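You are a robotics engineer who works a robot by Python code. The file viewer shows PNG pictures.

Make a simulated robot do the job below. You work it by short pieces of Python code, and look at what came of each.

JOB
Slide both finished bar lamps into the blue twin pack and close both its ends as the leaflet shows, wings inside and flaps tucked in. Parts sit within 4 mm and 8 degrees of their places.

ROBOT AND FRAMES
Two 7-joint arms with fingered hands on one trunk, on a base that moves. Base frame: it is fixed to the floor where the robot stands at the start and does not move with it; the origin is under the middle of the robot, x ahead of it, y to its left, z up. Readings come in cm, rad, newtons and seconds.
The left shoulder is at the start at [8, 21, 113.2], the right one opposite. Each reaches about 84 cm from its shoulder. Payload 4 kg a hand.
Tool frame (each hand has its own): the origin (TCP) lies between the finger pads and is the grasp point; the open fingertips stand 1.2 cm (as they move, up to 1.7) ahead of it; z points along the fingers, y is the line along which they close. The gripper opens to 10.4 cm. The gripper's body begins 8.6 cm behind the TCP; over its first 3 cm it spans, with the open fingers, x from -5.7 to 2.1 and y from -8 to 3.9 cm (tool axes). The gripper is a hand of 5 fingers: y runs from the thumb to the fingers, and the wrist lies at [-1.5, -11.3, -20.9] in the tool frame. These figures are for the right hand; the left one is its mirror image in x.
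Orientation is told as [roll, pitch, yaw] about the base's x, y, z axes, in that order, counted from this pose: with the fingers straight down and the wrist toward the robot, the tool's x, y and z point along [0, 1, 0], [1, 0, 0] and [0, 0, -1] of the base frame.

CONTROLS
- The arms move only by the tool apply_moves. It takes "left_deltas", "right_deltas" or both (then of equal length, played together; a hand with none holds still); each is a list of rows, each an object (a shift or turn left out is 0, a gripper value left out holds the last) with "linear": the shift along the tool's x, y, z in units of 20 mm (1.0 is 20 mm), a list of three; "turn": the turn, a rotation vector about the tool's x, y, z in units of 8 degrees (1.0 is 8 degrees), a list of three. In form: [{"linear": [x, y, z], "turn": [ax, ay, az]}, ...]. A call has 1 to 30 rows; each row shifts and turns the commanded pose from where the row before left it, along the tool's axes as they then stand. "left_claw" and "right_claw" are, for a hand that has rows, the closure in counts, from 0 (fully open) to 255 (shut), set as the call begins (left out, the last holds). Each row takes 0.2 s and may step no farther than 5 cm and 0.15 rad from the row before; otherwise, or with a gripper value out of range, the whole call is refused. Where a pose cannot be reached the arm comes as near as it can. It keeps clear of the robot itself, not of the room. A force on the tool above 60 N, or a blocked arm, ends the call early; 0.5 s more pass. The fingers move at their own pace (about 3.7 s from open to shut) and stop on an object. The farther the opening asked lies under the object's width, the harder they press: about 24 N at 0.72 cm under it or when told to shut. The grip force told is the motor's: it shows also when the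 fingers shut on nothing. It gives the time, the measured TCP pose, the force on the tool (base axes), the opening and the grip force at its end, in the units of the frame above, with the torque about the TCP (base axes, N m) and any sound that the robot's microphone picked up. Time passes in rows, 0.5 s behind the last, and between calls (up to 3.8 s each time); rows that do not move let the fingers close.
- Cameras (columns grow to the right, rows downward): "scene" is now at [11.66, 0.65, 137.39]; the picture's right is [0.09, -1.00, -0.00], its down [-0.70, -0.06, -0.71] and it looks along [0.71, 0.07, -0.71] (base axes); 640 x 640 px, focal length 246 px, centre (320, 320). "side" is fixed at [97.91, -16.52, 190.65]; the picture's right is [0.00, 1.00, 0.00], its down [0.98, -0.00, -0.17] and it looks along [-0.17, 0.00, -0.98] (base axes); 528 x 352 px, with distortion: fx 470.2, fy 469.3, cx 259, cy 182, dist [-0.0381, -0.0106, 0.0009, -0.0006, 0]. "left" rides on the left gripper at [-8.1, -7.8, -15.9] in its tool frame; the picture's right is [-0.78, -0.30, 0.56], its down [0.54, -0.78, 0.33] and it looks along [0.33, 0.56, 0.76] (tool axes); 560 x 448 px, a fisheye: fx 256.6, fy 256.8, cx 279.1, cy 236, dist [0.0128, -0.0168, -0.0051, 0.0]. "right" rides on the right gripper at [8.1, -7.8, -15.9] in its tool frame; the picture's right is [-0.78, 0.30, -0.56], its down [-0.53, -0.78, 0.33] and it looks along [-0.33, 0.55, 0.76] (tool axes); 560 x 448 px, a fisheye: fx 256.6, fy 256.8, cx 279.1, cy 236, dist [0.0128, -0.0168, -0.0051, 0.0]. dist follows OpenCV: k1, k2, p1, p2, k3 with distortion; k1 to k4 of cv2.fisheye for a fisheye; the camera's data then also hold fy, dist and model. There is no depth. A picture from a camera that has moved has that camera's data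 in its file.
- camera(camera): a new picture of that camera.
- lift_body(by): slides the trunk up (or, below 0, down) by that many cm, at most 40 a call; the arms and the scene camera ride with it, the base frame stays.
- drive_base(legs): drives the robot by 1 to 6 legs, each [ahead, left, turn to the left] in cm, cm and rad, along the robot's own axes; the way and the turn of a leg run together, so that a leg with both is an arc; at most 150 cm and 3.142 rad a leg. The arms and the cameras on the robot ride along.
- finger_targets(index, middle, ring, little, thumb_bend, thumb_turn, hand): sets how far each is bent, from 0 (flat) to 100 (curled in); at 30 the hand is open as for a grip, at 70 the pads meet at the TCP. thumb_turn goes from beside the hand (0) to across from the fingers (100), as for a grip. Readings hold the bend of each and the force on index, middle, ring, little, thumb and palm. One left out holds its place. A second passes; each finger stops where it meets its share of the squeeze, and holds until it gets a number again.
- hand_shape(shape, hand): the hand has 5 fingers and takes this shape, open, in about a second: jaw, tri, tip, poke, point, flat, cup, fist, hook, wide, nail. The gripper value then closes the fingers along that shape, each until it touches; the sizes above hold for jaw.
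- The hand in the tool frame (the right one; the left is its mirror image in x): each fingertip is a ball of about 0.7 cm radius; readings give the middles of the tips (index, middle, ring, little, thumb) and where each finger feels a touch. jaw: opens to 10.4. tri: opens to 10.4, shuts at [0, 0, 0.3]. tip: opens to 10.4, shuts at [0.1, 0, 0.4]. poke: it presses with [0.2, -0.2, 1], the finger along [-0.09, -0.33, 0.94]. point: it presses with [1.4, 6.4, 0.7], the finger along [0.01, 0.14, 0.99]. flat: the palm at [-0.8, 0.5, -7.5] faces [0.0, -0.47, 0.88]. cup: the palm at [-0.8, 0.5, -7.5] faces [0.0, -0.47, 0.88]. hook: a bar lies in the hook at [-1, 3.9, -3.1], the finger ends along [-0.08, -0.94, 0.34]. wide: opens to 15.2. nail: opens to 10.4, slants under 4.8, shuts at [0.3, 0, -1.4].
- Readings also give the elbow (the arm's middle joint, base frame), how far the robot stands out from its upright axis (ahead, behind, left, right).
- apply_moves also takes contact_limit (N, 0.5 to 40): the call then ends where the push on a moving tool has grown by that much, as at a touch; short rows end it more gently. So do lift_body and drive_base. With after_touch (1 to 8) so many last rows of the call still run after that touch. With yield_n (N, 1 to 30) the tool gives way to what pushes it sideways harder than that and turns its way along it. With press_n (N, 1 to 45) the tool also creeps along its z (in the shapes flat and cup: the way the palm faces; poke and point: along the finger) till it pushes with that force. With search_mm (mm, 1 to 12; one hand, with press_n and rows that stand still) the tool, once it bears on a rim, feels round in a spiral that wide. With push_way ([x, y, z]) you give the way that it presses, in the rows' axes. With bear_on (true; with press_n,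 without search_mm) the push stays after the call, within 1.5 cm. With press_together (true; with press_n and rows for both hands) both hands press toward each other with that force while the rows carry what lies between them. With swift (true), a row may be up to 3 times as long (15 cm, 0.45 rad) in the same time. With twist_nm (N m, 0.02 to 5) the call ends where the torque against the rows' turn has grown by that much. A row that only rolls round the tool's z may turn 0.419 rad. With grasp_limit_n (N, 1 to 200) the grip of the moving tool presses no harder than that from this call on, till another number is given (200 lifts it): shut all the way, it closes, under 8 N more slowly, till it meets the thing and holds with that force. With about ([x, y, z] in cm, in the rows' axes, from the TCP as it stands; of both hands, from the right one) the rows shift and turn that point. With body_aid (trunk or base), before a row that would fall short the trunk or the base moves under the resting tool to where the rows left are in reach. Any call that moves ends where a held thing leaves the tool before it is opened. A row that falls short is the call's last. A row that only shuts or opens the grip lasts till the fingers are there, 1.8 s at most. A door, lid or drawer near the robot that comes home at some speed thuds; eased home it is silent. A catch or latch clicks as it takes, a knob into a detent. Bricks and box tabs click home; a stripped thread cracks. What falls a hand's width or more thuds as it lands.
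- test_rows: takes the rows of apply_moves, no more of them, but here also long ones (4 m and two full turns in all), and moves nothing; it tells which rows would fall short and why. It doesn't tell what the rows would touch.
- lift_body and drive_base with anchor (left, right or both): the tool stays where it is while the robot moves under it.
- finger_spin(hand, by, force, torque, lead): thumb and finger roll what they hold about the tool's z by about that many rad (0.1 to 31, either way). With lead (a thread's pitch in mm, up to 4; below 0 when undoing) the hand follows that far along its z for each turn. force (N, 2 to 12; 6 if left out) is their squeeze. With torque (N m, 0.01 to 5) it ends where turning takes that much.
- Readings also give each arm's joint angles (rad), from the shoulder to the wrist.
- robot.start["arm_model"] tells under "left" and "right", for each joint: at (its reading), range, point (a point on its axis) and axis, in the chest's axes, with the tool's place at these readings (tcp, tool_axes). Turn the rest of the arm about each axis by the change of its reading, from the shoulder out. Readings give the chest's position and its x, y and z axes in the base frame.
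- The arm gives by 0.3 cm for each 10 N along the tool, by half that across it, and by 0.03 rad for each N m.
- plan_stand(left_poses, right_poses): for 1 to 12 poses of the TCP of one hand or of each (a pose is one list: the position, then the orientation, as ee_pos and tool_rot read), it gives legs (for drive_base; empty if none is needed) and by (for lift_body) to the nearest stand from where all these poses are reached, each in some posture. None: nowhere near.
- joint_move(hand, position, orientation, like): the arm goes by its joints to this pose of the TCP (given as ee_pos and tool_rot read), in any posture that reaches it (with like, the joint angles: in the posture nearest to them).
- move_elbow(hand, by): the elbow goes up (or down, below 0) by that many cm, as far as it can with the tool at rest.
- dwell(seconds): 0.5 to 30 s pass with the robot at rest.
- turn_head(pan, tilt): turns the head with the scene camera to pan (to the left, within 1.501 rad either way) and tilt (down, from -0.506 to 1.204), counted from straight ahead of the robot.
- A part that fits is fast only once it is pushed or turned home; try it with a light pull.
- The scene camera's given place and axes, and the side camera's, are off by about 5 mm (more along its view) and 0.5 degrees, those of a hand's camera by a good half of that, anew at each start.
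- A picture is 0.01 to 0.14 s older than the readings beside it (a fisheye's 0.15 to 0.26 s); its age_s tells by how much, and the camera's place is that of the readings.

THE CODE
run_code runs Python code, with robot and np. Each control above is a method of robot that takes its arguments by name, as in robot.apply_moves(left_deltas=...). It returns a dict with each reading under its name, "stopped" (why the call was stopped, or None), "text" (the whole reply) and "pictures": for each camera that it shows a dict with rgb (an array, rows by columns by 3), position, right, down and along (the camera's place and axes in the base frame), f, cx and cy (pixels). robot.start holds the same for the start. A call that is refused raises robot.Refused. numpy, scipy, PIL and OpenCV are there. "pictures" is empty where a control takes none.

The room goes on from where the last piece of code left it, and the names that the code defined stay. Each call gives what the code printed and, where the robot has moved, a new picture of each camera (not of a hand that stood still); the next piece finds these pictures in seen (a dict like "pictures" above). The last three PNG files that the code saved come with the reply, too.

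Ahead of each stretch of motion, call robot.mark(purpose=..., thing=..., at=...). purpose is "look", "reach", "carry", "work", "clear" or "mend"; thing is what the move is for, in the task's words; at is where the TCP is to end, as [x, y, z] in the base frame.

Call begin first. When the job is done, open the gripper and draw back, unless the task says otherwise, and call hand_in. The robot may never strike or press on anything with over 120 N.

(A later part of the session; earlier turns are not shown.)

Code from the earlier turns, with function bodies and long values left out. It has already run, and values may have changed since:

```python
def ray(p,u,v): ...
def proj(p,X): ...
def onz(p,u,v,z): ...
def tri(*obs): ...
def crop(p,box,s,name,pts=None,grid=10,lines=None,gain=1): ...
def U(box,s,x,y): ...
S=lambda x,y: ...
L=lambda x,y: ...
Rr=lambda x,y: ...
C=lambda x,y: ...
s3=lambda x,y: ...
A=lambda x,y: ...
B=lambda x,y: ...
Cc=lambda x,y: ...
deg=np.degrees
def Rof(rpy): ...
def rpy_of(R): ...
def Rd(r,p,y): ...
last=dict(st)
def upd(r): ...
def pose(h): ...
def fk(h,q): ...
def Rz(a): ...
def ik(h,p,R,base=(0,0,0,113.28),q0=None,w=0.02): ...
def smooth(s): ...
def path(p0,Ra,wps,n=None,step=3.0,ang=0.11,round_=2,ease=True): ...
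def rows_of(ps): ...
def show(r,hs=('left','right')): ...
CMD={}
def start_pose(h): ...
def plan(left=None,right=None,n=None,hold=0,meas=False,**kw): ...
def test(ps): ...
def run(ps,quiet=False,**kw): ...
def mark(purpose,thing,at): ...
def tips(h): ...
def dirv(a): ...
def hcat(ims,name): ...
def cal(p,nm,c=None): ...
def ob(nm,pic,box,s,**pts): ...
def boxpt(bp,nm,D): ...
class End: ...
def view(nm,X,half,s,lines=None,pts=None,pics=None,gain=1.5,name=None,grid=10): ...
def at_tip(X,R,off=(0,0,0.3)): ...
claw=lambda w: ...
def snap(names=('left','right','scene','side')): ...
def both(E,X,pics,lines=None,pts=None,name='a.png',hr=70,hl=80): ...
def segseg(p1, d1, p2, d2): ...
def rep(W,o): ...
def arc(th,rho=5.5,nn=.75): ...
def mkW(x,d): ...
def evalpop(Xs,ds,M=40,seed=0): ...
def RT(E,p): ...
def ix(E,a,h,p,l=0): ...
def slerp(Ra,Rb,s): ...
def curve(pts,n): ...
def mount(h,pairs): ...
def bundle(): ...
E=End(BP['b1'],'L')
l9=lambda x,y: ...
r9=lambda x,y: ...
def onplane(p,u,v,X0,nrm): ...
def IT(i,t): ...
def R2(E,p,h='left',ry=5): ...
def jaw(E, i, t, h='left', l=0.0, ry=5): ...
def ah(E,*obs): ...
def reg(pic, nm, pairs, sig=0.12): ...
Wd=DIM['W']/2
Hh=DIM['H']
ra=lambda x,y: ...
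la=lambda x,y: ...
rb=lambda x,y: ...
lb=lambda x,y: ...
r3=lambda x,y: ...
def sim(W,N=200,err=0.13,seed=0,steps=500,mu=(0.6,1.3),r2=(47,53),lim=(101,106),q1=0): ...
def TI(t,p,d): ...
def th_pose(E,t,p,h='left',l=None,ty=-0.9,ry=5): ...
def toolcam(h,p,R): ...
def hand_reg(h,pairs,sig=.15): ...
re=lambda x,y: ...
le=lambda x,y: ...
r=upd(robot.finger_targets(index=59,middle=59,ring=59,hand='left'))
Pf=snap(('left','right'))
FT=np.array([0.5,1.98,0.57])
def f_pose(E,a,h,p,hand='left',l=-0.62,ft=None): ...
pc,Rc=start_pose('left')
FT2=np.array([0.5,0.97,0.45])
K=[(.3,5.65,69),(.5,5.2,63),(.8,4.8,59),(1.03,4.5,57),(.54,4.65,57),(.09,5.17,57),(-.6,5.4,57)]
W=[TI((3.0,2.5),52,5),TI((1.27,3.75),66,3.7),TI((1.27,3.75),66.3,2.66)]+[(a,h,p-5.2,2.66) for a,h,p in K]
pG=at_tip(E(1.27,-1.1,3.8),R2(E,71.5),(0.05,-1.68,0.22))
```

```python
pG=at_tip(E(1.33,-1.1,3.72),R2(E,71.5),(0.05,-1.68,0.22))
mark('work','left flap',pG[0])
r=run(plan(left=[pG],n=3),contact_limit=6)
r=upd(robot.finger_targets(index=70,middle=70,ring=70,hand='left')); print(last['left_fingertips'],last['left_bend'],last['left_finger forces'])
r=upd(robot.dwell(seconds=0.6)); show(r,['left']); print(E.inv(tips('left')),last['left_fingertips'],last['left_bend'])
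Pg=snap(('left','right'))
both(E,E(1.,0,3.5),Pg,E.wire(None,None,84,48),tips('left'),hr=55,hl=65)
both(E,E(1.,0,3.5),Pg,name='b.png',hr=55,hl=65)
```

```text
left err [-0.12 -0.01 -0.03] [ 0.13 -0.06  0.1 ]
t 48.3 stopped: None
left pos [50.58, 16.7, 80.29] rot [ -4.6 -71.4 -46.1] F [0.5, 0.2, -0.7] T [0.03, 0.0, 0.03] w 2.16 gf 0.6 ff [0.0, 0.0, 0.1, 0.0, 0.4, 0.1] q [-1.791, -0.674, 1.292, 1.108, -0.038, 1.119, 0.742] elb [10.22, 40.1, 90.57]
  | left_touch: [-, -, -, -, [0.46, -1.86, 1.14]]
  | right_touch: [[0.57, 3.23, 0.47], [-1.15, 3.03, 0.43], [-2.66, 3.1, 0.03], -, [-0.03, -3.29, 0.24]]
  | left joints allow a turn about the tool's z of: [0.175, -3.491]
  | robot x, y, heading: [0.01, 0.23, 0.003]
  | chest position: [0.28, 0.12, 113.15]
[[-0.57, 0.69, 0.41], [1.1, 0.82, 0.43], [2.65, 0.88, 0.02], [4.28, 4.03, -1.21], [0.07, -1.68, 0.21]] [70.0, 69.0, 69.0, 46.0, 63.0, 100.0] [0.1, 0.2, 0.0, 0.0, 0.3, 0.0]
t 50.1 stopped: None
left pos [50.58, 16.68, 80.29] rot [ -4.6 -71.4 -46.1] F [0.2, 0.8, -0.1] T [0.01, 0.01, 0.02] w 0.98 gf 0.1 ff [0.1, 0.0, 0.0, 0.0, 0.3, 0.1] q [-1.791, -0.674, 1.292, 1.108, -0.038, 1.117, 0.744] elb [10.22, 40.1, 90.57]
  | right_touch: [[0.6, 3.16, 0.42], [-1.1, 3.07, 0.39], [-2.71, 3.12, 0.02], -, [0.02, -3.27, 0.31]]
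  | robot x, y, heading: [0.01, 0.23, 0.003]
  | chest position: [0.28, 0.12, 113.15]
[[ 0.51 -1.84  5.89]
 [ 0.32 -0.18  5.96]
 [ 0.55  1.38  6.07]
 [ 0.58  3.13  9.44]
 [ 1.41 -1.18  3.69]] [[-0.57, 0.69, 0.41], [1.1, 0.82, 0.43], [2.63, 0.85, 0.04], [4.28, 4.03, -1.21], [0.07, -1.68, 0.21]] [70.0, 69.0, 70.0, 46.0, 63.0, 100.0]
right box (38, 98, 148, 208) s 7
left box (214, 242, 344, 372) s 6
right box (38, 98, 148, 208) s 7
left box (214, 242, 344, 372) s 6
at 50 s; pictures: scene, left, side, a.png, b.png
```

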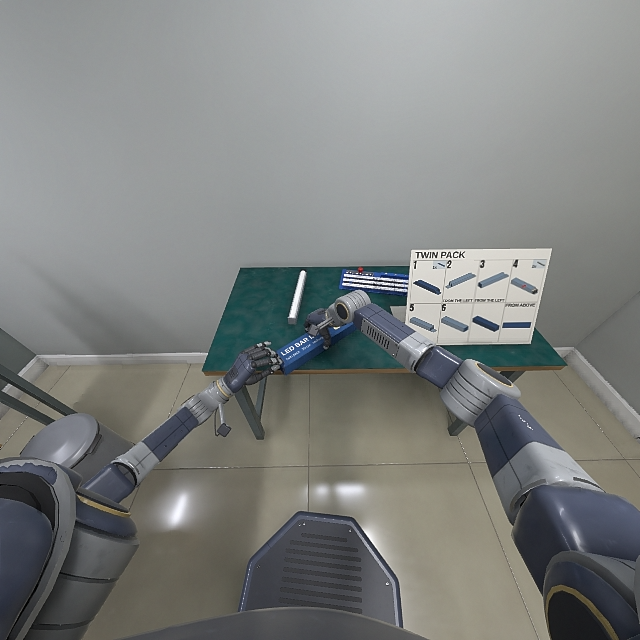

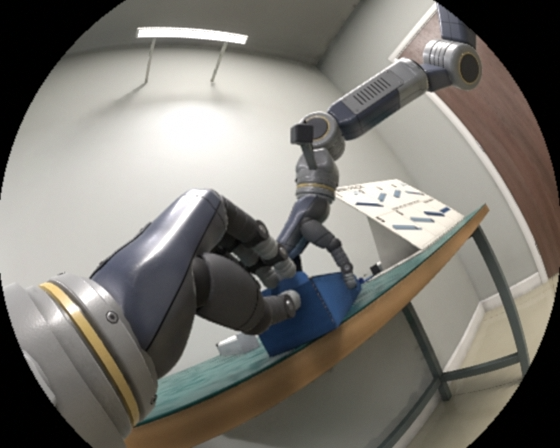

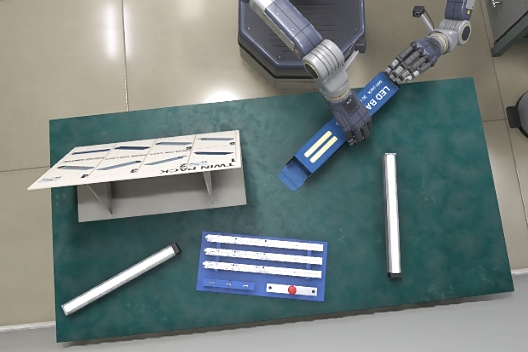

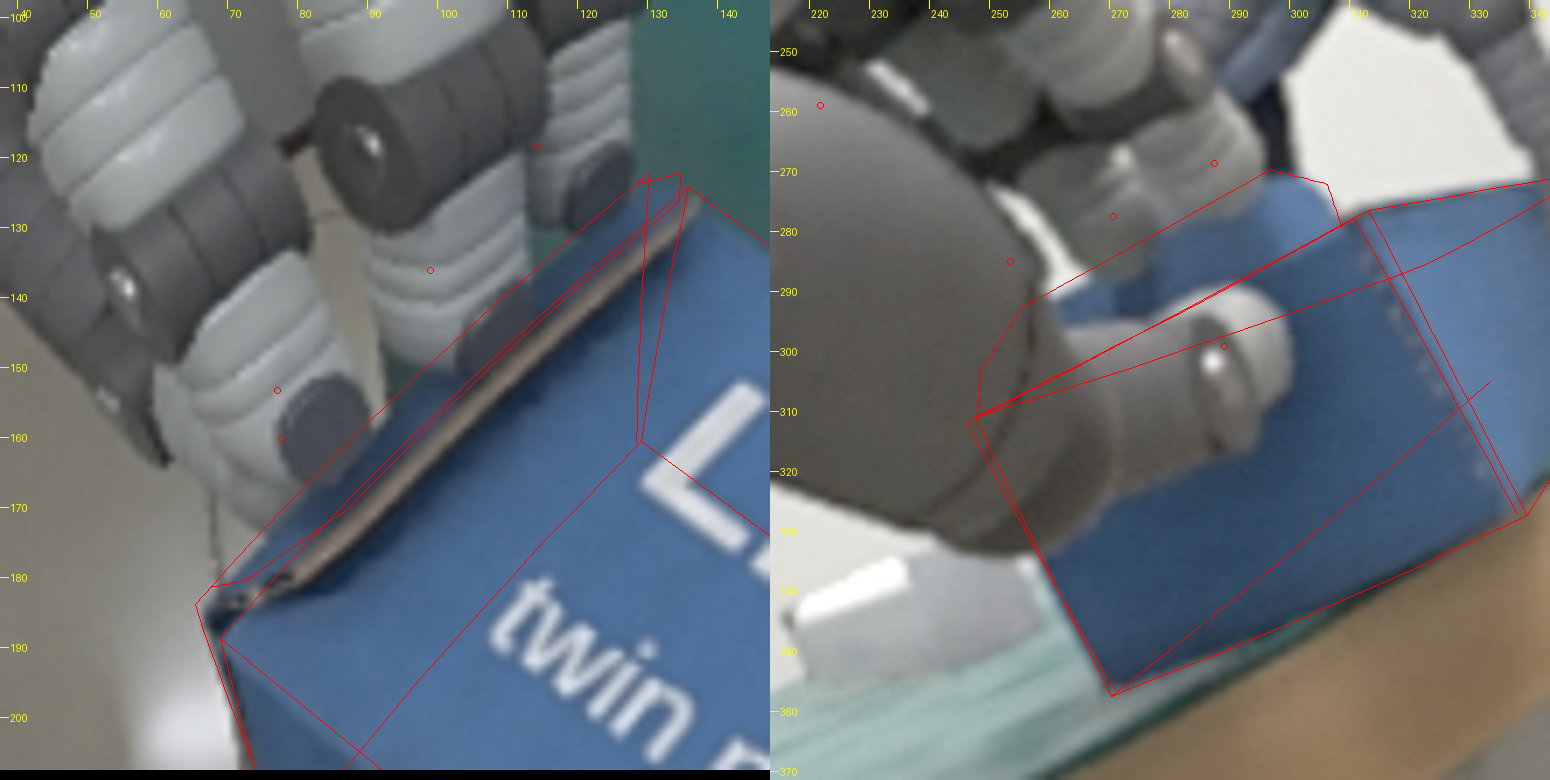

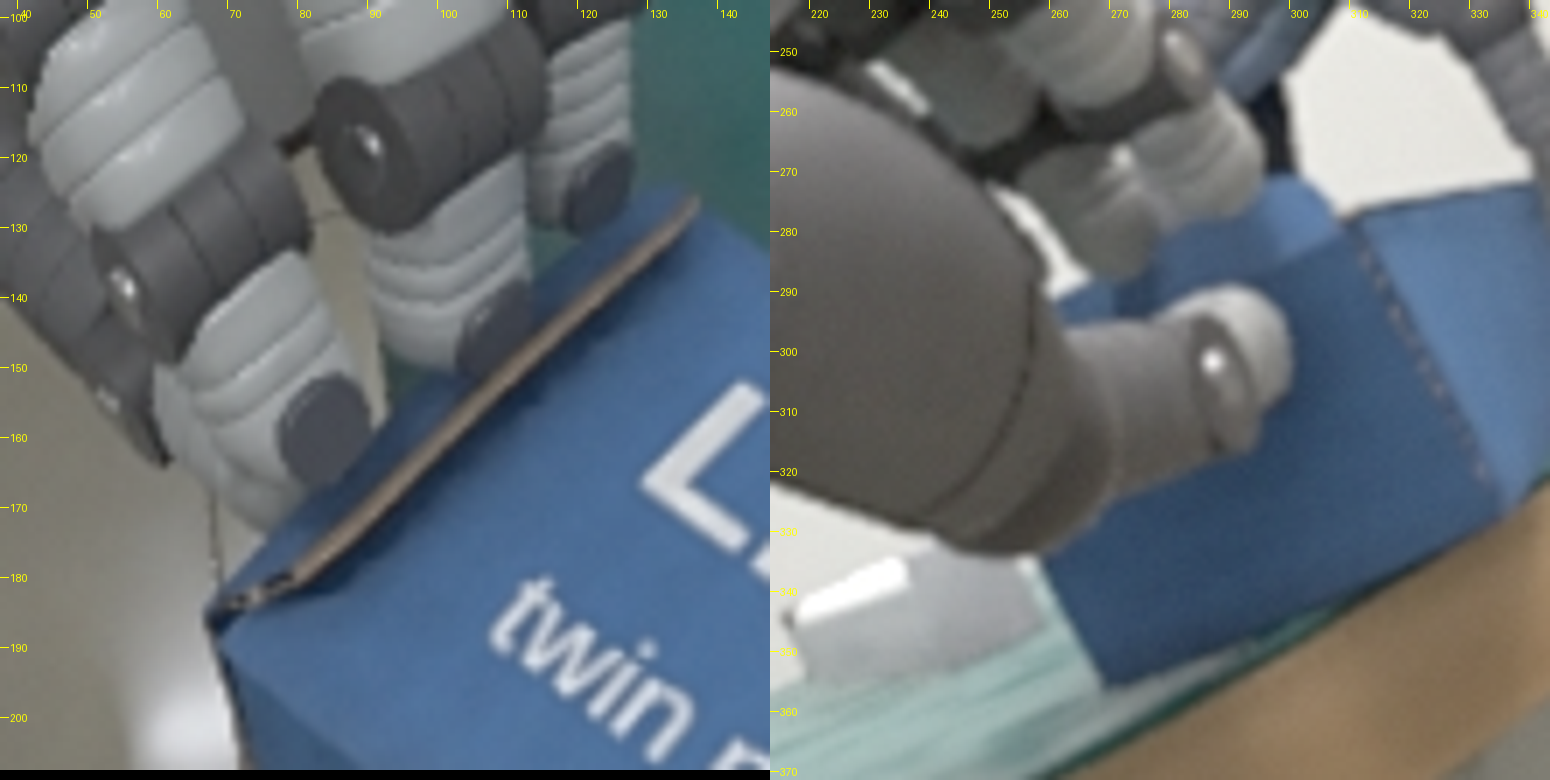

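```python
FT=np.array([0.3,0.75,0.42])
pc,Rc=start_pose('left'); print('cmd F',E.inv(pc+Rc@FT))
K=[(.4,5.5,70),(.55,5.15,63),(.82,4.76,58),(1.0,4.5,55)]; K2=[(.54,4.62,55),(.09,5.17,55),(-.6,5.4,55)]
W=[TI((3.0,2.5),52,5),TI((1.3,3.7),66,3.7),(.35,5.95,66.6,2.44)]+[(a,h,p-4.9,2.44) for a,h,p in K+K2]
o=sim(W,q1=55,r2=(40,48),err=.1); rep(W,o)
ps=[(pc,Rc)]+[f_pose(E,*k,l=-.85) for k in K]
mark('work','left flap',ps[-1][0])
r=run({'left':ps},contact_limit=7); print(E.inv(tips('left')),last['left_fingertips'],last['left_bend'])
Ph=snap(('left','right'))
both(E,E(1.,0,3.5),Ph,E.wire(None,None,65,102),tips('left'),hr=55,hl=65)
both(E,E(1.,0,3.5),Ph,name='b.png',hr=55,hl=65)
```

```text
cmd F [ 0.35 -0.87  5.95]
[-0.2   7.08 66.    3.7 ] t1=81.63/84.57/87.55 t2=40.65/43.96/47.90 ta=-0.67/-0.43/-0.18 th=1.09/1.17/1.25 s=1.59/1.62/1.66 fi=0.00/0.00/0.00 ft=0.13/0.41/0.57 fe=0.00/0.00/0.00
[ 0.35  5.95 66.6   2.44] t1=81.37/84.41/87.40 t2=40.31/43.61/47.52 ta=-0.65/-0.41/-0.16 th=1.10/1.18/1.26 s=1.46/1.60/1.65 fi=0.00/0.00/0.00 ft=0.28/0.33/0.39 fe=0.00/0.00/0.00
[ 0.4   5.5  65.1   2.44] t1=78.52/81.92/85.14 t2=47.21/53.50/61.47 ta=-0.62/-0.38/-0.18 th=0.86/1.02/1.13 s=1.09/1.29/1.48 fi=0.06/0.23/0.50 ft=0.22/0.31/0.47 fe=0.00/0.00/0.00
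[ 0.55  5.15 58.1   2.44] t1=71.81/75.32/78.73 t2=70.88/77.82/83.21 ta=-0.45/-0.20/0.00 th=0.39/0.53/0.69 s=0.96/1.16/1.36 fi=0.50/0.79/2.21 ft=0.00/0.00/0.16 fe=0.00/0.00/0.89
[ 0.82  4.76 53.1   2.44] t1=65.11/68.57/73.35 t2=87.45/97.42/104.68 ta=-0.12/0.11/0.32 th=-0.16/0.03/0.30 s=0.91/1.07/1.28 fi=0.92/1.24/6.83 ft=0.00/0.00/0.00 fe=0.00/0.00/3.10
[ 1.    4.5  50.1   2.44] t1=60.98/64.72/68.13 t2=101.63/104.60/106.92 ta=0.13/0.34/0.55 th=-0.22/-0.16/-0.09 s=0.96/1.08/1.25 fi=1.10/3.60/7.00 ft=0.00/0.00/0.00 fe=0.00/0.00/0.00
[ 0.54  4.62 50.1   2.44] t1=67.71/71.39/74.80 t2=98.78/103.89/106.53 ta=-0.33/-0.13/0.08 th=-0.23/-0.15/-0.02 s=0.92/1.03/1.20 fi=0.98/2.67/5.85 ft=0.00/0.00/0.00 fe=0.00/0.00/0.00
[ 0.09  5.17 50.1   2.44] t1=74.62/77.83/81.06 t2=83.79/95.84/97.44 ta=-0.76/-0.55/-0.31 th=0.01/0.01/0.40 s=1.04/1.11/1.37 fi=0.00/0.00/0.45 ft=0.29/0.53/0.81 fe=0.00/0.71/0.86
[-0.6   5.4  50.1   2.44] t1=85.74/89.79/92.98 t2=70.78/87.24/90.05 ta=-1.60/-1.40/-0.87 th=0.01/0.01/0.62 s=0.85/0.90/1.48 fi=0.00/0.00/1.00 ft=0.23/0.38/1.13 fe=0.42/0.54/2.54
ok 0.94 fmax [3.67 8.04]
left err [ 0.19 -0.33  0.69] [-3.8  -3.66 -0.11]
t 51.5 stopped: stopped in row 4 (left hand): the force on the tool changed by as much as was asked; the commanded pose now lies on the row's line, as far along as the tool got
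left pos [50.35, 16.95, 79.77] rot [ -5.  -60.3 -45.8] F [-0.3, 2.0, 2.3] T [-0.01, -0.07, 0.02] w 0.97 gf 0.8 ff [0.0, 2.2, 0.0, 0.1, 0.1, 0.1] q [-1.724, -0.796, 1.196, 1.278, -0.082, 0.885, 0.841] elb [9.27, 43.17, 92.72]
  | left_touch: [-, [1.46, 0.65, 1.25], -, -, -]
  | right_touch: [[0.54, 3.22, 0.46], [-1.1, 3.05, 0.42], [-2.74, 3.08, 0.02], -, [-0.02, -3.24, 0.32]]
  | left joints allow a turn about the tool's z of: [0.349, -3.316]
  | robot x, y, heading: [0.01, 0.23, 0.003]
  | chest position: [0.26, 0.12, 113.15]
  | stopped in row 4 (left hand): the force on the tool changed by as much as was asked; the commanded pose now lies on the row's line, as far along as the tool got
[[ 0.77 -1.81  5.25]
 [ 0.59 -0.14  5.41]
 [ 0.77  1.41  5.43]
 [ 0.14  3.16  8.74]
 [ 2.07 -1.16  3.26]] [[-0.57, 0.69, 0.41], [1.1, 0.92, 0.34], [2.63, 0.85, 0.04], [4.28, 4.03, -1.21], [0.07, -1.68, 0.21]] [70.0, 68.0, 70.0, 46.0, 63.0, 100.0]
right box (38, 98, 148, 208) s 7
left box (213, 233, 343, 363) s 6
right box (38, 98, 148, 208) s 7
left box (213, 233, 343, 363) s 6
at 52 s; pictures: scene, left, side, a.png, b.png
```

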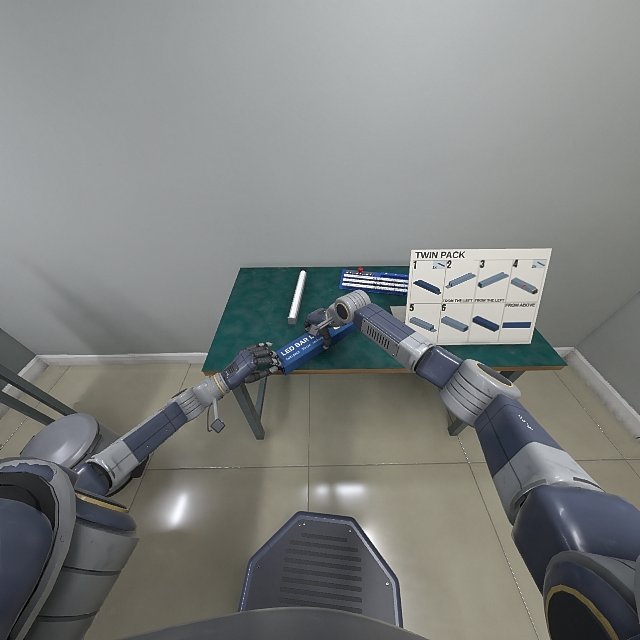

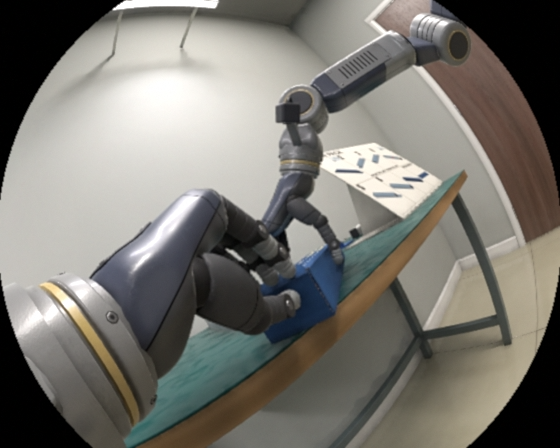

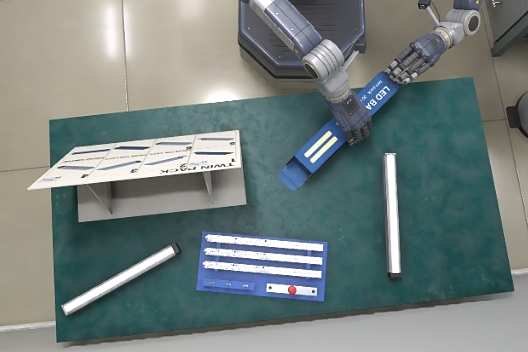

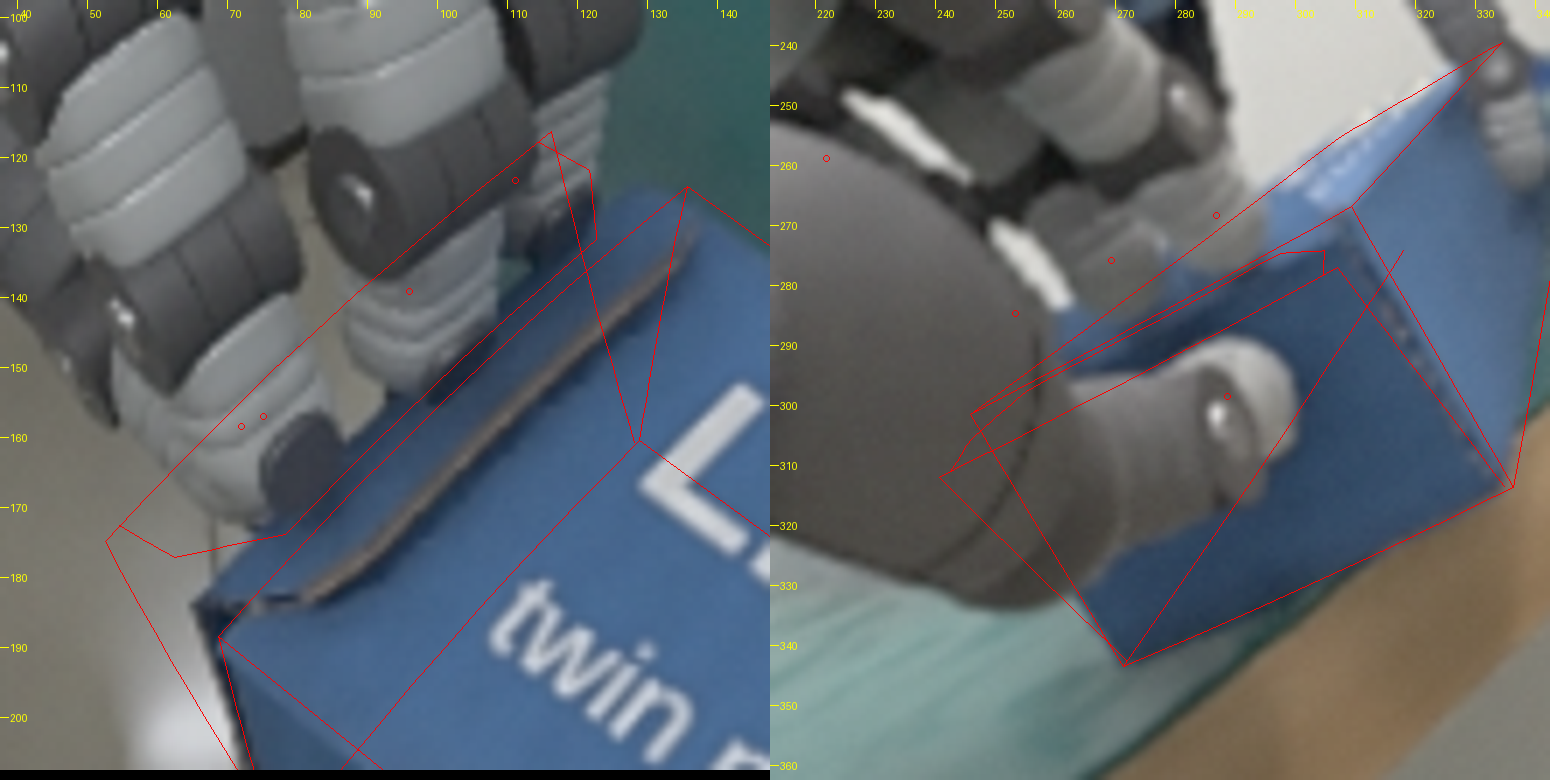

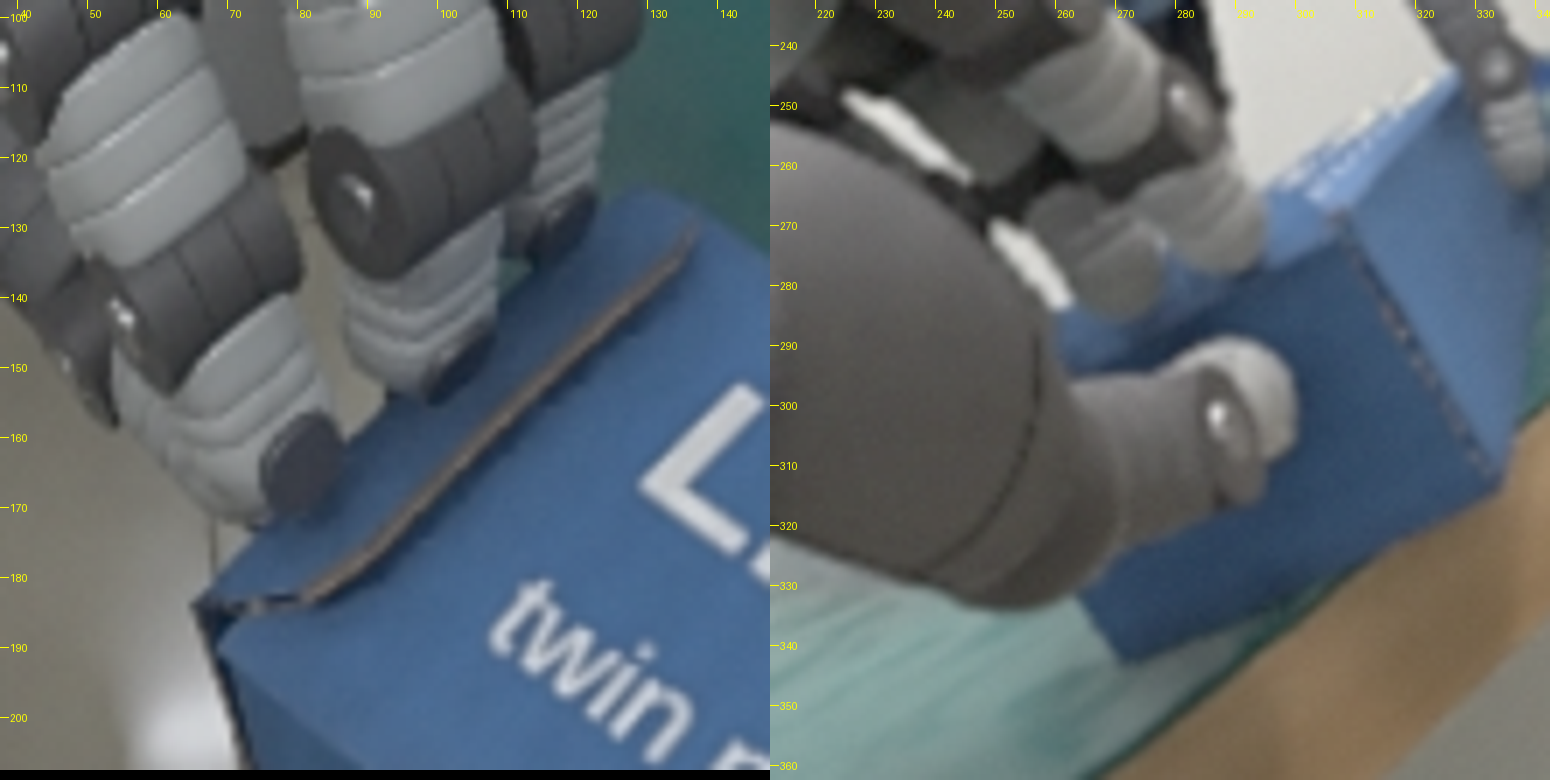

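```python
def meas(pics,rb,rs,lb,ls,rN,rF,lN,items,E=None,work='left',hold='right',sgn=-1,x0=770):
    E=E or globals()['E']
    cH,x=reg(pics[hold],hold,[(E(0,sgn*Wd,Hh),U(rb,rs,*rN))]+([(E(0,-sgn*Wd,Hh),U(rb,rs,*rF))] if rF else []))
    ph,Rh,x2=hand_reg(work,[(E(*k),U(lb,ls,v[0]-x0,v[1])) for k,v in lN]); cW=toolcam(work,ph,Rh); print('shifts',x,E.inv(E.o+x2))
    out={}
    for n,(a,b) in items.items():
        out[n]=ah(E,(cH,*U(rb,rs,*a)),(cW,*U(lb,ls,b[0]-x0,b[1]))); print(n,out[n])
    if 'crease' in out and 'tip' in out:
        c,t=out['crease'],out['tip']; print('t1',deg(np.arctan2(c[1]-.07,c[0]-.18)),'phi',deg(np.arctan2(*(t-c)[::-1]))%360,'len',np.linalg.norm(t-c))
    print(E.inv(np.array(last[work+'_fingertips'])@Rh.T+ph)); return ph,Rh
ph,Rh=meas(Ph,(38,98),7,(213,233),6,(217,645),None,[((0,-Wd,Hh),(1348,208)),((.2,-3.2,.1),(1500,487))],dict(crease=((192,603),(1338,232)),tip=((470,455),(1230,222)),index=((268,440),(1220,225)),middle=((413,330),(1115,275))))
print(last['left_ft_force'],last['right_ft_force'],last['right_wrist_torque'])
```

```text
shifts [0.02 0.05 0.03] [ 0.08  0.01 -0.09]
crease [0.57 4.26]
tip [-0.82  5.  ]
index [0.7 5.1]
middle [0.43 5.19]
t1 84.66604775218441 phi 151.83440232934268 len 1.5788955269563885
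[[ 0.85 -1.8   5.16]
 [ 0.67 -0.14  5.32]
 [ 0.84  1.42  5.34]
 [ 0.22  3.17  8.65]
 [ 2.15 -1.15  3.17]]
[-0.3, 2.0, 2.3] [0.0, -0.3, -1.1] [-0.02, -0.04, -0.04]
at 52 s; pictures: none, as the robot has not moved
```

```python
FT=np.array([0.7,0.75,0.6])
pm_,Rm_=pose('left'); print('F meas',E.inv(pm_+Rm_@FT),'F reg',E.inv(ph+Rh@FT))
pre_=[TI((3.0,2.5),52,5),TI((1.2,3.7),66,3.7),(.15,5.8,66.6,2.44),(.2,5.35,65,2.44),(.5,5.1,56,2.44)]
for K in ([(.6,5.6,63),(1.1,5.65,64),(1.15,5.15,60),(1.2,4.55,55)],[(.6,5.6,63),(1.3,5.6,66),(1.35,5.05,60),(1.35,4.45,54)]):
    K2=[(.6,4.65,55),(.15,5.17,55),(-.6,5.4,55)]
    W=pre_+[(a,h,p-4,2.44) for a,h,p in K+K2]
    o=sim(W,q1=55,r2=(40,48),err=.08); rep(W[3:],o[3:])
```

```text
F meas [ 0.48 -0.57  5.15] F reg [ 0.56 -0.56  5.06]
[ 0.5   5.1  56.    2.44] t1=74.04/77.29/79.72 t2=71.66/77.55/81.73 ta=-0.51/-0.36/-0.18 th=0.41/0.51/0.66 s=0.91/1.03/1.19 fi=0.58/0.90/2.74 ft=0.00/0.00/0.00 fe=0.00/0.00/1.28
[ 0.6   5.6  59.    2.44] t1=76.05/78.81/81.96 t2=49.36/52.98/57.31 ta=-0.30/-0.10/0.09 th=0.98/1.05/1.13 s=1.23/1.44/1.62 fi=0.14/0.17/0.24 ft=0.00/0.00/0.00 fe=0.00/0.00/0.00
[ 1.1   5.65 60.    2.44] t1=69.52/72.96/76.12 t2=48.80/52.32/56.37 ta=0.24/0.45/0.68 th=0.99/1.07/1.15 s=1.36/1.59/1.65 fi=0.11/0.15/0.18 ft=0.00/0.00/0.00 fe=0.00/0.00/0.00
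[ 1.15  5.15 56.    2.44] t1=63.48/66.05/69.40 t2=75.60/79.16/82.29 ta=0.25/0.51/0.74 th=0.42/0.50/0.57 s=1.10/1.39/1.59 fi=0.51/0.67/0.96 ft=0.00/0.00/0.37 fe=0.00/0.00/0.00
[ 1.2   4.55 51.    2.44] t1=57.41/60.67/64.88 t2=101.05/103.94/106.19 ta=0.36/0.61/0.85 th=-0.22/-0.16/-0.10 s=0.96/1.23/1.45 fi=0.86/2.19/4.96 ft=0.00/0.00/0.13 fe=0.00/0.00/0.00
[ 0.6   4.65 51.    2.44] t1=65.97/69.35/73.45 t2=100.05/103.74/106.08 ta=-0.24/0.01/0.25 th=-0.21/-0.14/-0.05 s=0.90/1.14/1.35 fi=0.91/2.07/4.68 ft=0.00/0.00/0.62 fe=0.00/0.00/0.00
[ 0.15  5.17 51.    2.44] t1=74.52/77.46/80.06 t2=76.89/95.91/97.45 ta=-0.70/-0.52/-0.28 th=0.01/0.01/0.53 s=0.97/1.09/1.42 fi=0.00/0.00/0.54 ft=0.00/0.52/0.79 fe=0.00/0.71/0.86
[-0.6   5.4  51.    2.44] t1=85.57/90.29/93.14 t2=62.84/86.38/89.21 ta=-1.61/-1.44/-0.88 th=0.01/0.01/0.76 s=0.82/0.86/1.59 fi=0.00/0.00/2.06 ft=0.23/0.38/2.97 fe=0.44/0.54/5.57
ok 0.895 fmax [2.75 5.1 ]
[ 0.5   5.1  56.    2.44] t1=74.04/77.29/79.72 t2=71.66/77.55/81.73 ta=-0.51/-0.36/-0.18 th=0.41/0.51/0.66 s=0.91/1.03/1.19 fi=0.58/0.90/2.74 ft=0.00/0.00/0.00 fe=0.00/0.00/1.28
[ 0.6   5.6  59.    2.44] t1=76.05/78.81/81.96 t2=49.36/52.98/57.31 ta=-0.30/-0.10/0.09 th=0.98/1.05/1.13 s=1.23/1.44/1.62 fi=0.14/0.17/0.24 ft=0.00/0.00/0.00 fe=0.00/0.00/0.00
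[ 1.3   5.6  62.    2.44] t1=68.03/71.18/74.17 t2=48.50/51.83/55.81 ta=0.42/0.63/0.83 th=0.97/1.07/1.15 s=1.33/1.57/1.65 fi=0.11/0.15/0.18 ft=0.00/0.00/0.00 fe=0.00/0.00/0.00
[ 1.35  5.05 56.    2.44] t1=60.39/63.31/66.62 t2=78.60/81.97/85.24 ta=0.43/0.69/0.92 th=0.34/0.42/0.49 s=1.09/1.36/1.59 fi=0.56/0.72/1.06 ft=0.00/0.00/0.34 fe=0.00/0.00/0.00
[ 1.35  4.45 50.    2.44] t1=54.66/58.40/62.59 t2=102.49/104.63/106.63 ta=0.52/0.77/1.01 th=-0.26/-0.20/-0.14 s=0.99/1.23/1.47 fi=0.98/3.22/6.04 ft=0.00/0.00/0.00 fe=0.00/0.00/0.00
[ 0.6   4.65 51.    2.44] t1=66.00/69.65/73.64 t2=100.30/103.75/106.07 ta=-0.24/0.00/0.24 th=-0.22/-0.14/-0.05 s=0.90/1.13/1.35 fi=0.89/2.06/4.69 ft=0.00/0.00/0.71 fe=0.00/0.00/0.00
[ 0.15  5.17 51.    2.44] t1=74.56/77.42/80.03 t2=76.87/95.98/97.45 ta=-0.69/-0.52/-0.29 th=0.01/0.01/0.53 s=1.00/1.09/1.42 fi=0.00/0.00/0.49 ft=0.00/0.50/0.77 fe=0.00/0.70/0.86
[-0.6   5.4  51.    2.44] t1=85.57/90.31/93.14 t2=63.03/86.40/89.21 ta=-1.61/-1.44/-0.88 th=0.01/0.01/0.76 s=0.82/0.86/1.59 fi=0.00/0.00/1.92 ft=0.23/0.38/2.74 fe=0.43/0.53/5.11
ok 0.905 fmax [3.24 6.05]
at 52 s; pictures: none, as the robot has not moved
```

```python
pc,Rc=pose('left')
K=[(.65,5.38,61),(.95,5.45,62),(1.25,5.4,63)]
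ps=[(pc,Rc)]+[f_pose(E,*k,l=-.5) for k in K]
mark('mend','left flap',ps[-1][0])
r=run({'left':ps+[ps[-1]]},contact_limit=7); print(E.inv(tips('left')),last['left_fingertips'],last['left_bend'])
Pi=snap(('left','right'))
both(E,E(1.,0,3.5),Pi,E.wire(None,None,72,55),tips('left'),hr=55,hl=65)
both(E,E(1.,0,3.5),Pi,name='b.png',hr=55,hl=65)
```

```text
left err [ 0.01  0.03 -0.12] [0.17 0.2  0.06]
t 52.6 stopped: None
left pos [49.88, 17.56, 79.85] rot [ -5.  -62.7 -45.7] F [-0.2, 1.1, -0.4] T [0.01, 0.01, 0.01] w 0.96 gf 0.7 ff [0.1, 0.4, 0.1, 0.1, 0.0, 0.1] q [-1.705, -0.775, 1.197, 1.25, -0.075, 0.949, 0.822] elb [8.93, 42.85, 92.28]
  | left_touch: [-, [1.4, 0.42, 1.14], -, -, -]
  | right_touch: [[0.57, 3.19, 0.38], [-1.13, 3.14, 0.37], [-2.85, 3.05, 0.16], -, [0.0, -3.25, 0.31]]
  | left joints allow a turn about the tool's z of: [0.349, -3.316]
  | robot x, y, heading: [0.01, 0.23, 0.003]
  | chest position: [0.27, 0.13, 113.15]
[[ 1.56 -1.72  5.36]
 [ 1.55 -0.05  5.19]
 [ 1.57  1.5   5.54]
 [ 1.09  3.25  8.87]
 [ 2.77 -1.07  3.32]] [[-0.57, 0.69, 0.41], [1.1, 0.55, 0.35], [2.63, 0.85, 0.04], [4.28, 4.03, -1.21], [0.07, -1.68, 0.21]] [70.0, 70.0, 70.0, 46.0, 63.0, 100.0]
right box (38, 98, 148, 208) s 7
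left box (217, 232, 347, 362) s 6
right box (38, 98, 148, 208) s 7
left box (217, 232, 347, 362) s 6
at 53 s; pictures: scene, left, side, a.png, b.png
```

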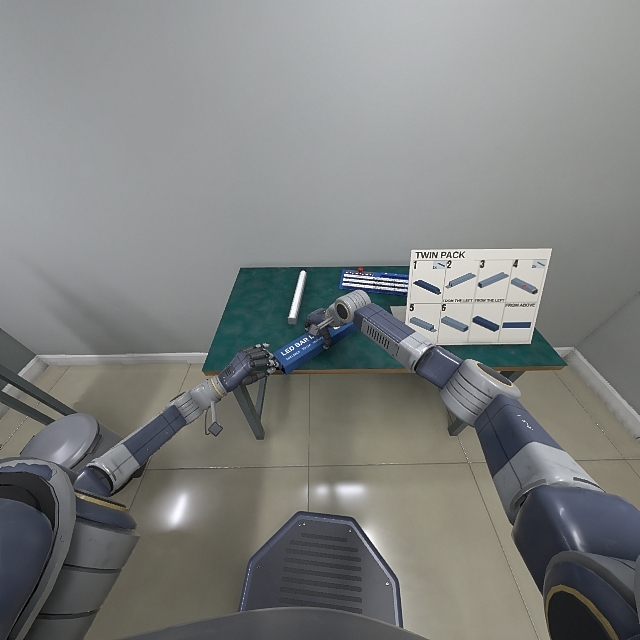

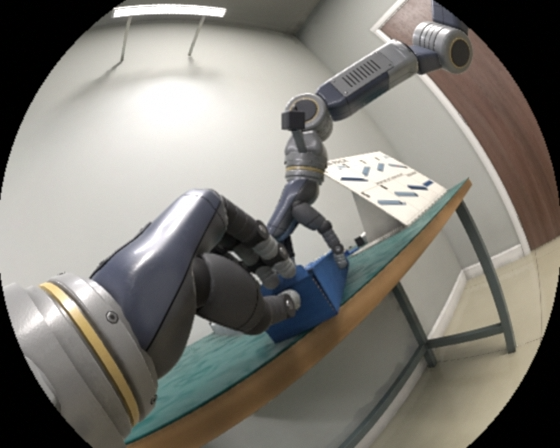

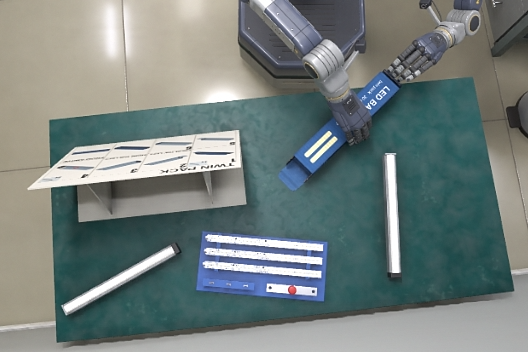

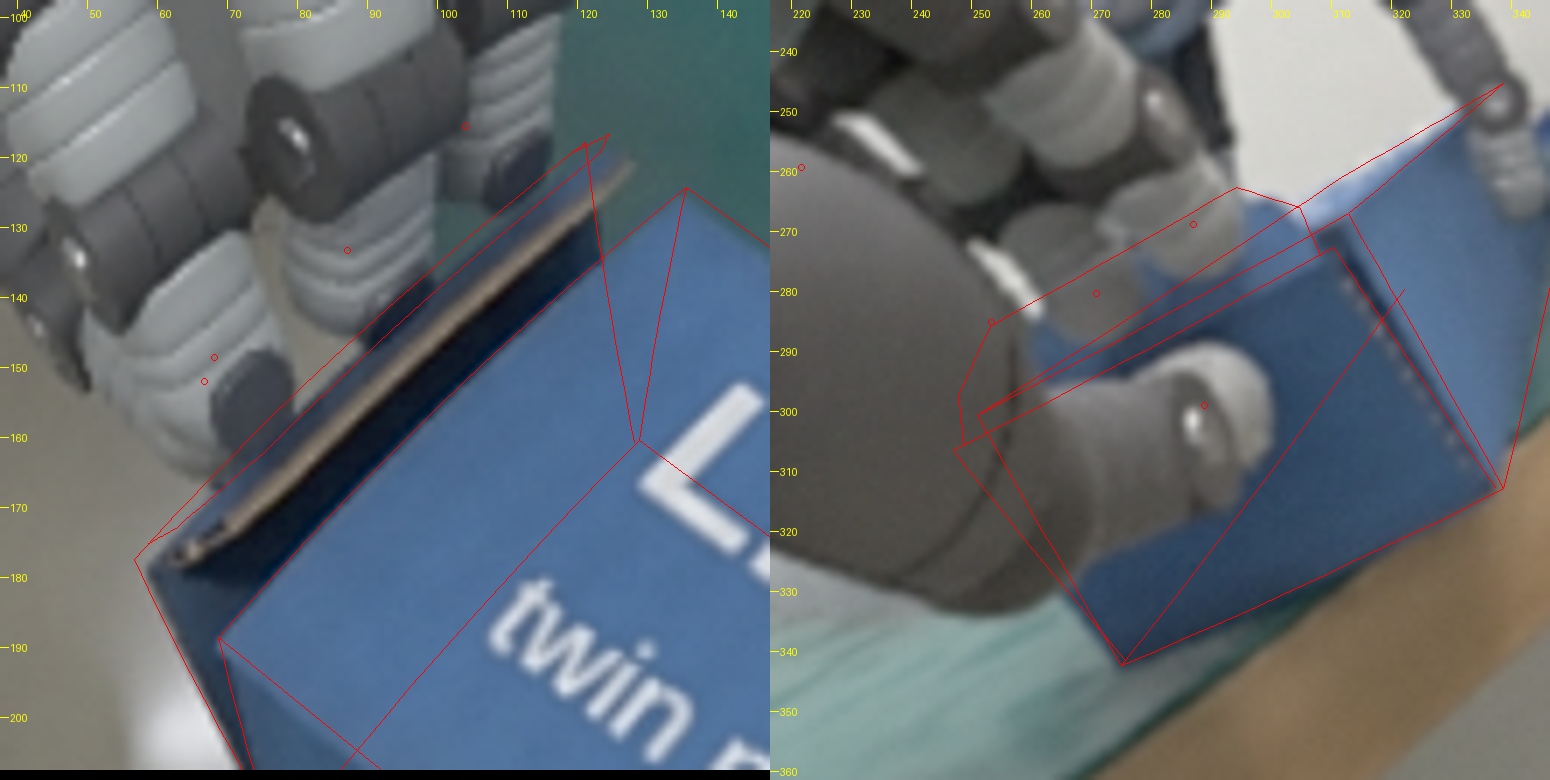

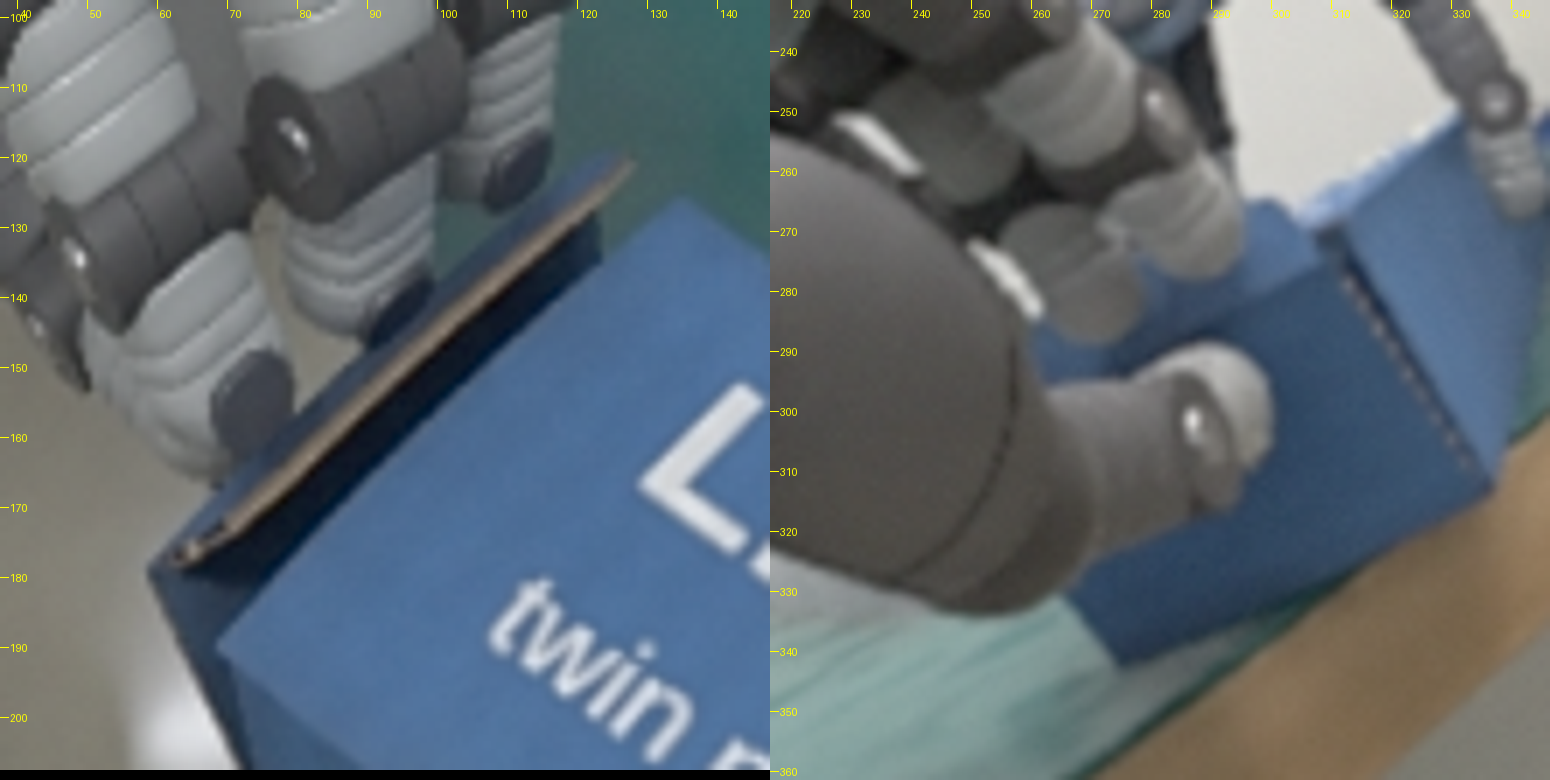

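```python
ph,Rh=meas(Pi,(38,98),7,(217,232),6,(215,645),(683,195),[((0,-Wd,Hh),(1345,217)),((.2,-3.2,.1),(1497,492))],dict(crease=((148,570),(1327,262)),tip=((400,362),(1245,210)),index=((220,380),(1197,228)),middle=((352,268),(1093,295))))
print('F reg',E.inv(ph+Rh@FT),'cmd',E.inv(CMD['left'][0]+CMD['left'][1]@FT))
```

```text
shifts [0.03 0.04 0.05] [ 0.01  0.04 -0.08]
crease [1.25 4.1 ]
tip [0.26 5.21]
index [1.4  5.31]
middle [1.39 5.21]
t1 75.11932660529854 phi 131.80802126948072 len 1.489679645627864
[[ 1.56 -1.7   5.34]
 [ 1.55 -0.03  5.17]
 [ 1.57  1.52  5.52]
 [ 1.1   3.28  8.85]
 [ 2.77 -1.04  3.3 ]]
F reg [ 1.26 -0.45  5.25] cmd [ 1.25 -0.5   5.4 ]
at 53 s; pictures: none, as the robot has not moved
```

```python
K=[(1.12,5.65,64),(1.0,5.85,64),(1.0,5.85,64),(1.02,5.68,62),(1.04,5.5,60),(1.06,5.32,58),(1.08,5.15,56)]
ps=[start_pose('left')]+[f_pose(E,*k,l=-.5) for k in K]
mark('work','left flap',ps[-1][0])
r=run({'left':ps},contact_limit=7); print(E.inv(tips('left')),last['left_fingertips'],last['left_bend'])
Pi=snap(('left','right'))
both(E,E(1.,0,3.5),Pi,name='b.png',hr=55,hl=65)
```

```text
left err [-0.02 -0.04 -0.02] [ 0.1  -0.23  0.16]
t 54.4 stopped: None
left pos [49.94, 17.4, 79.82] rot [ -4.6 -56.1 -46. ] F [0.1, 0.5, 1.1] T [-0.02, -0.02, 0.02] w 0.96 gf 0.5 ff [0.0, 1.2, 0.0, 0.1, 0.0, 0.1] q [-1.703, -0.857, 1.159, 1.347, -0.094, 0.803, 0.883] elb [9.42, 44.31, 93.85]
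  | left_touch: [-, [1.43, 0.4, 1.08], -, -, -]
  | right_touch: [[0.58, 3.21, 0.37], [-1.16, 3.07, 0.47], [-2.71, 3.08, 0.04], -, [0.0, -3.25, 0.24]]
  | left joints allow a turn about the tool's z of: [0.524, -5.411]
  | robot x, y, heading: [0.01, 0.23, 0.003]
  | chest position: [0.26, 0.13, 113.16]
[[ 1.35 -1.79  5.25]
 [ 1.31 -0.17  5.34]
 [ 1.35  1.43  5.45]
 [ 0.49  3.17  8.71]
 [ 2.79 -1.13  3.37]] [[-0.57, 0.69, 0.41], [1.05, 0.79, 0.26], [2.63, 0.85, 0.04], [4.28, 4.03, -1.21], [0.07, -1.68, 0.21]] [70.0, 70.0, 70.0, 46.0, 63.0, 100.0]
right box (38, 98, 148, 208) s 7
left box (215, 231, 345, 361) s 6
at 55 s; pictures: scene, left, side, b.png
```

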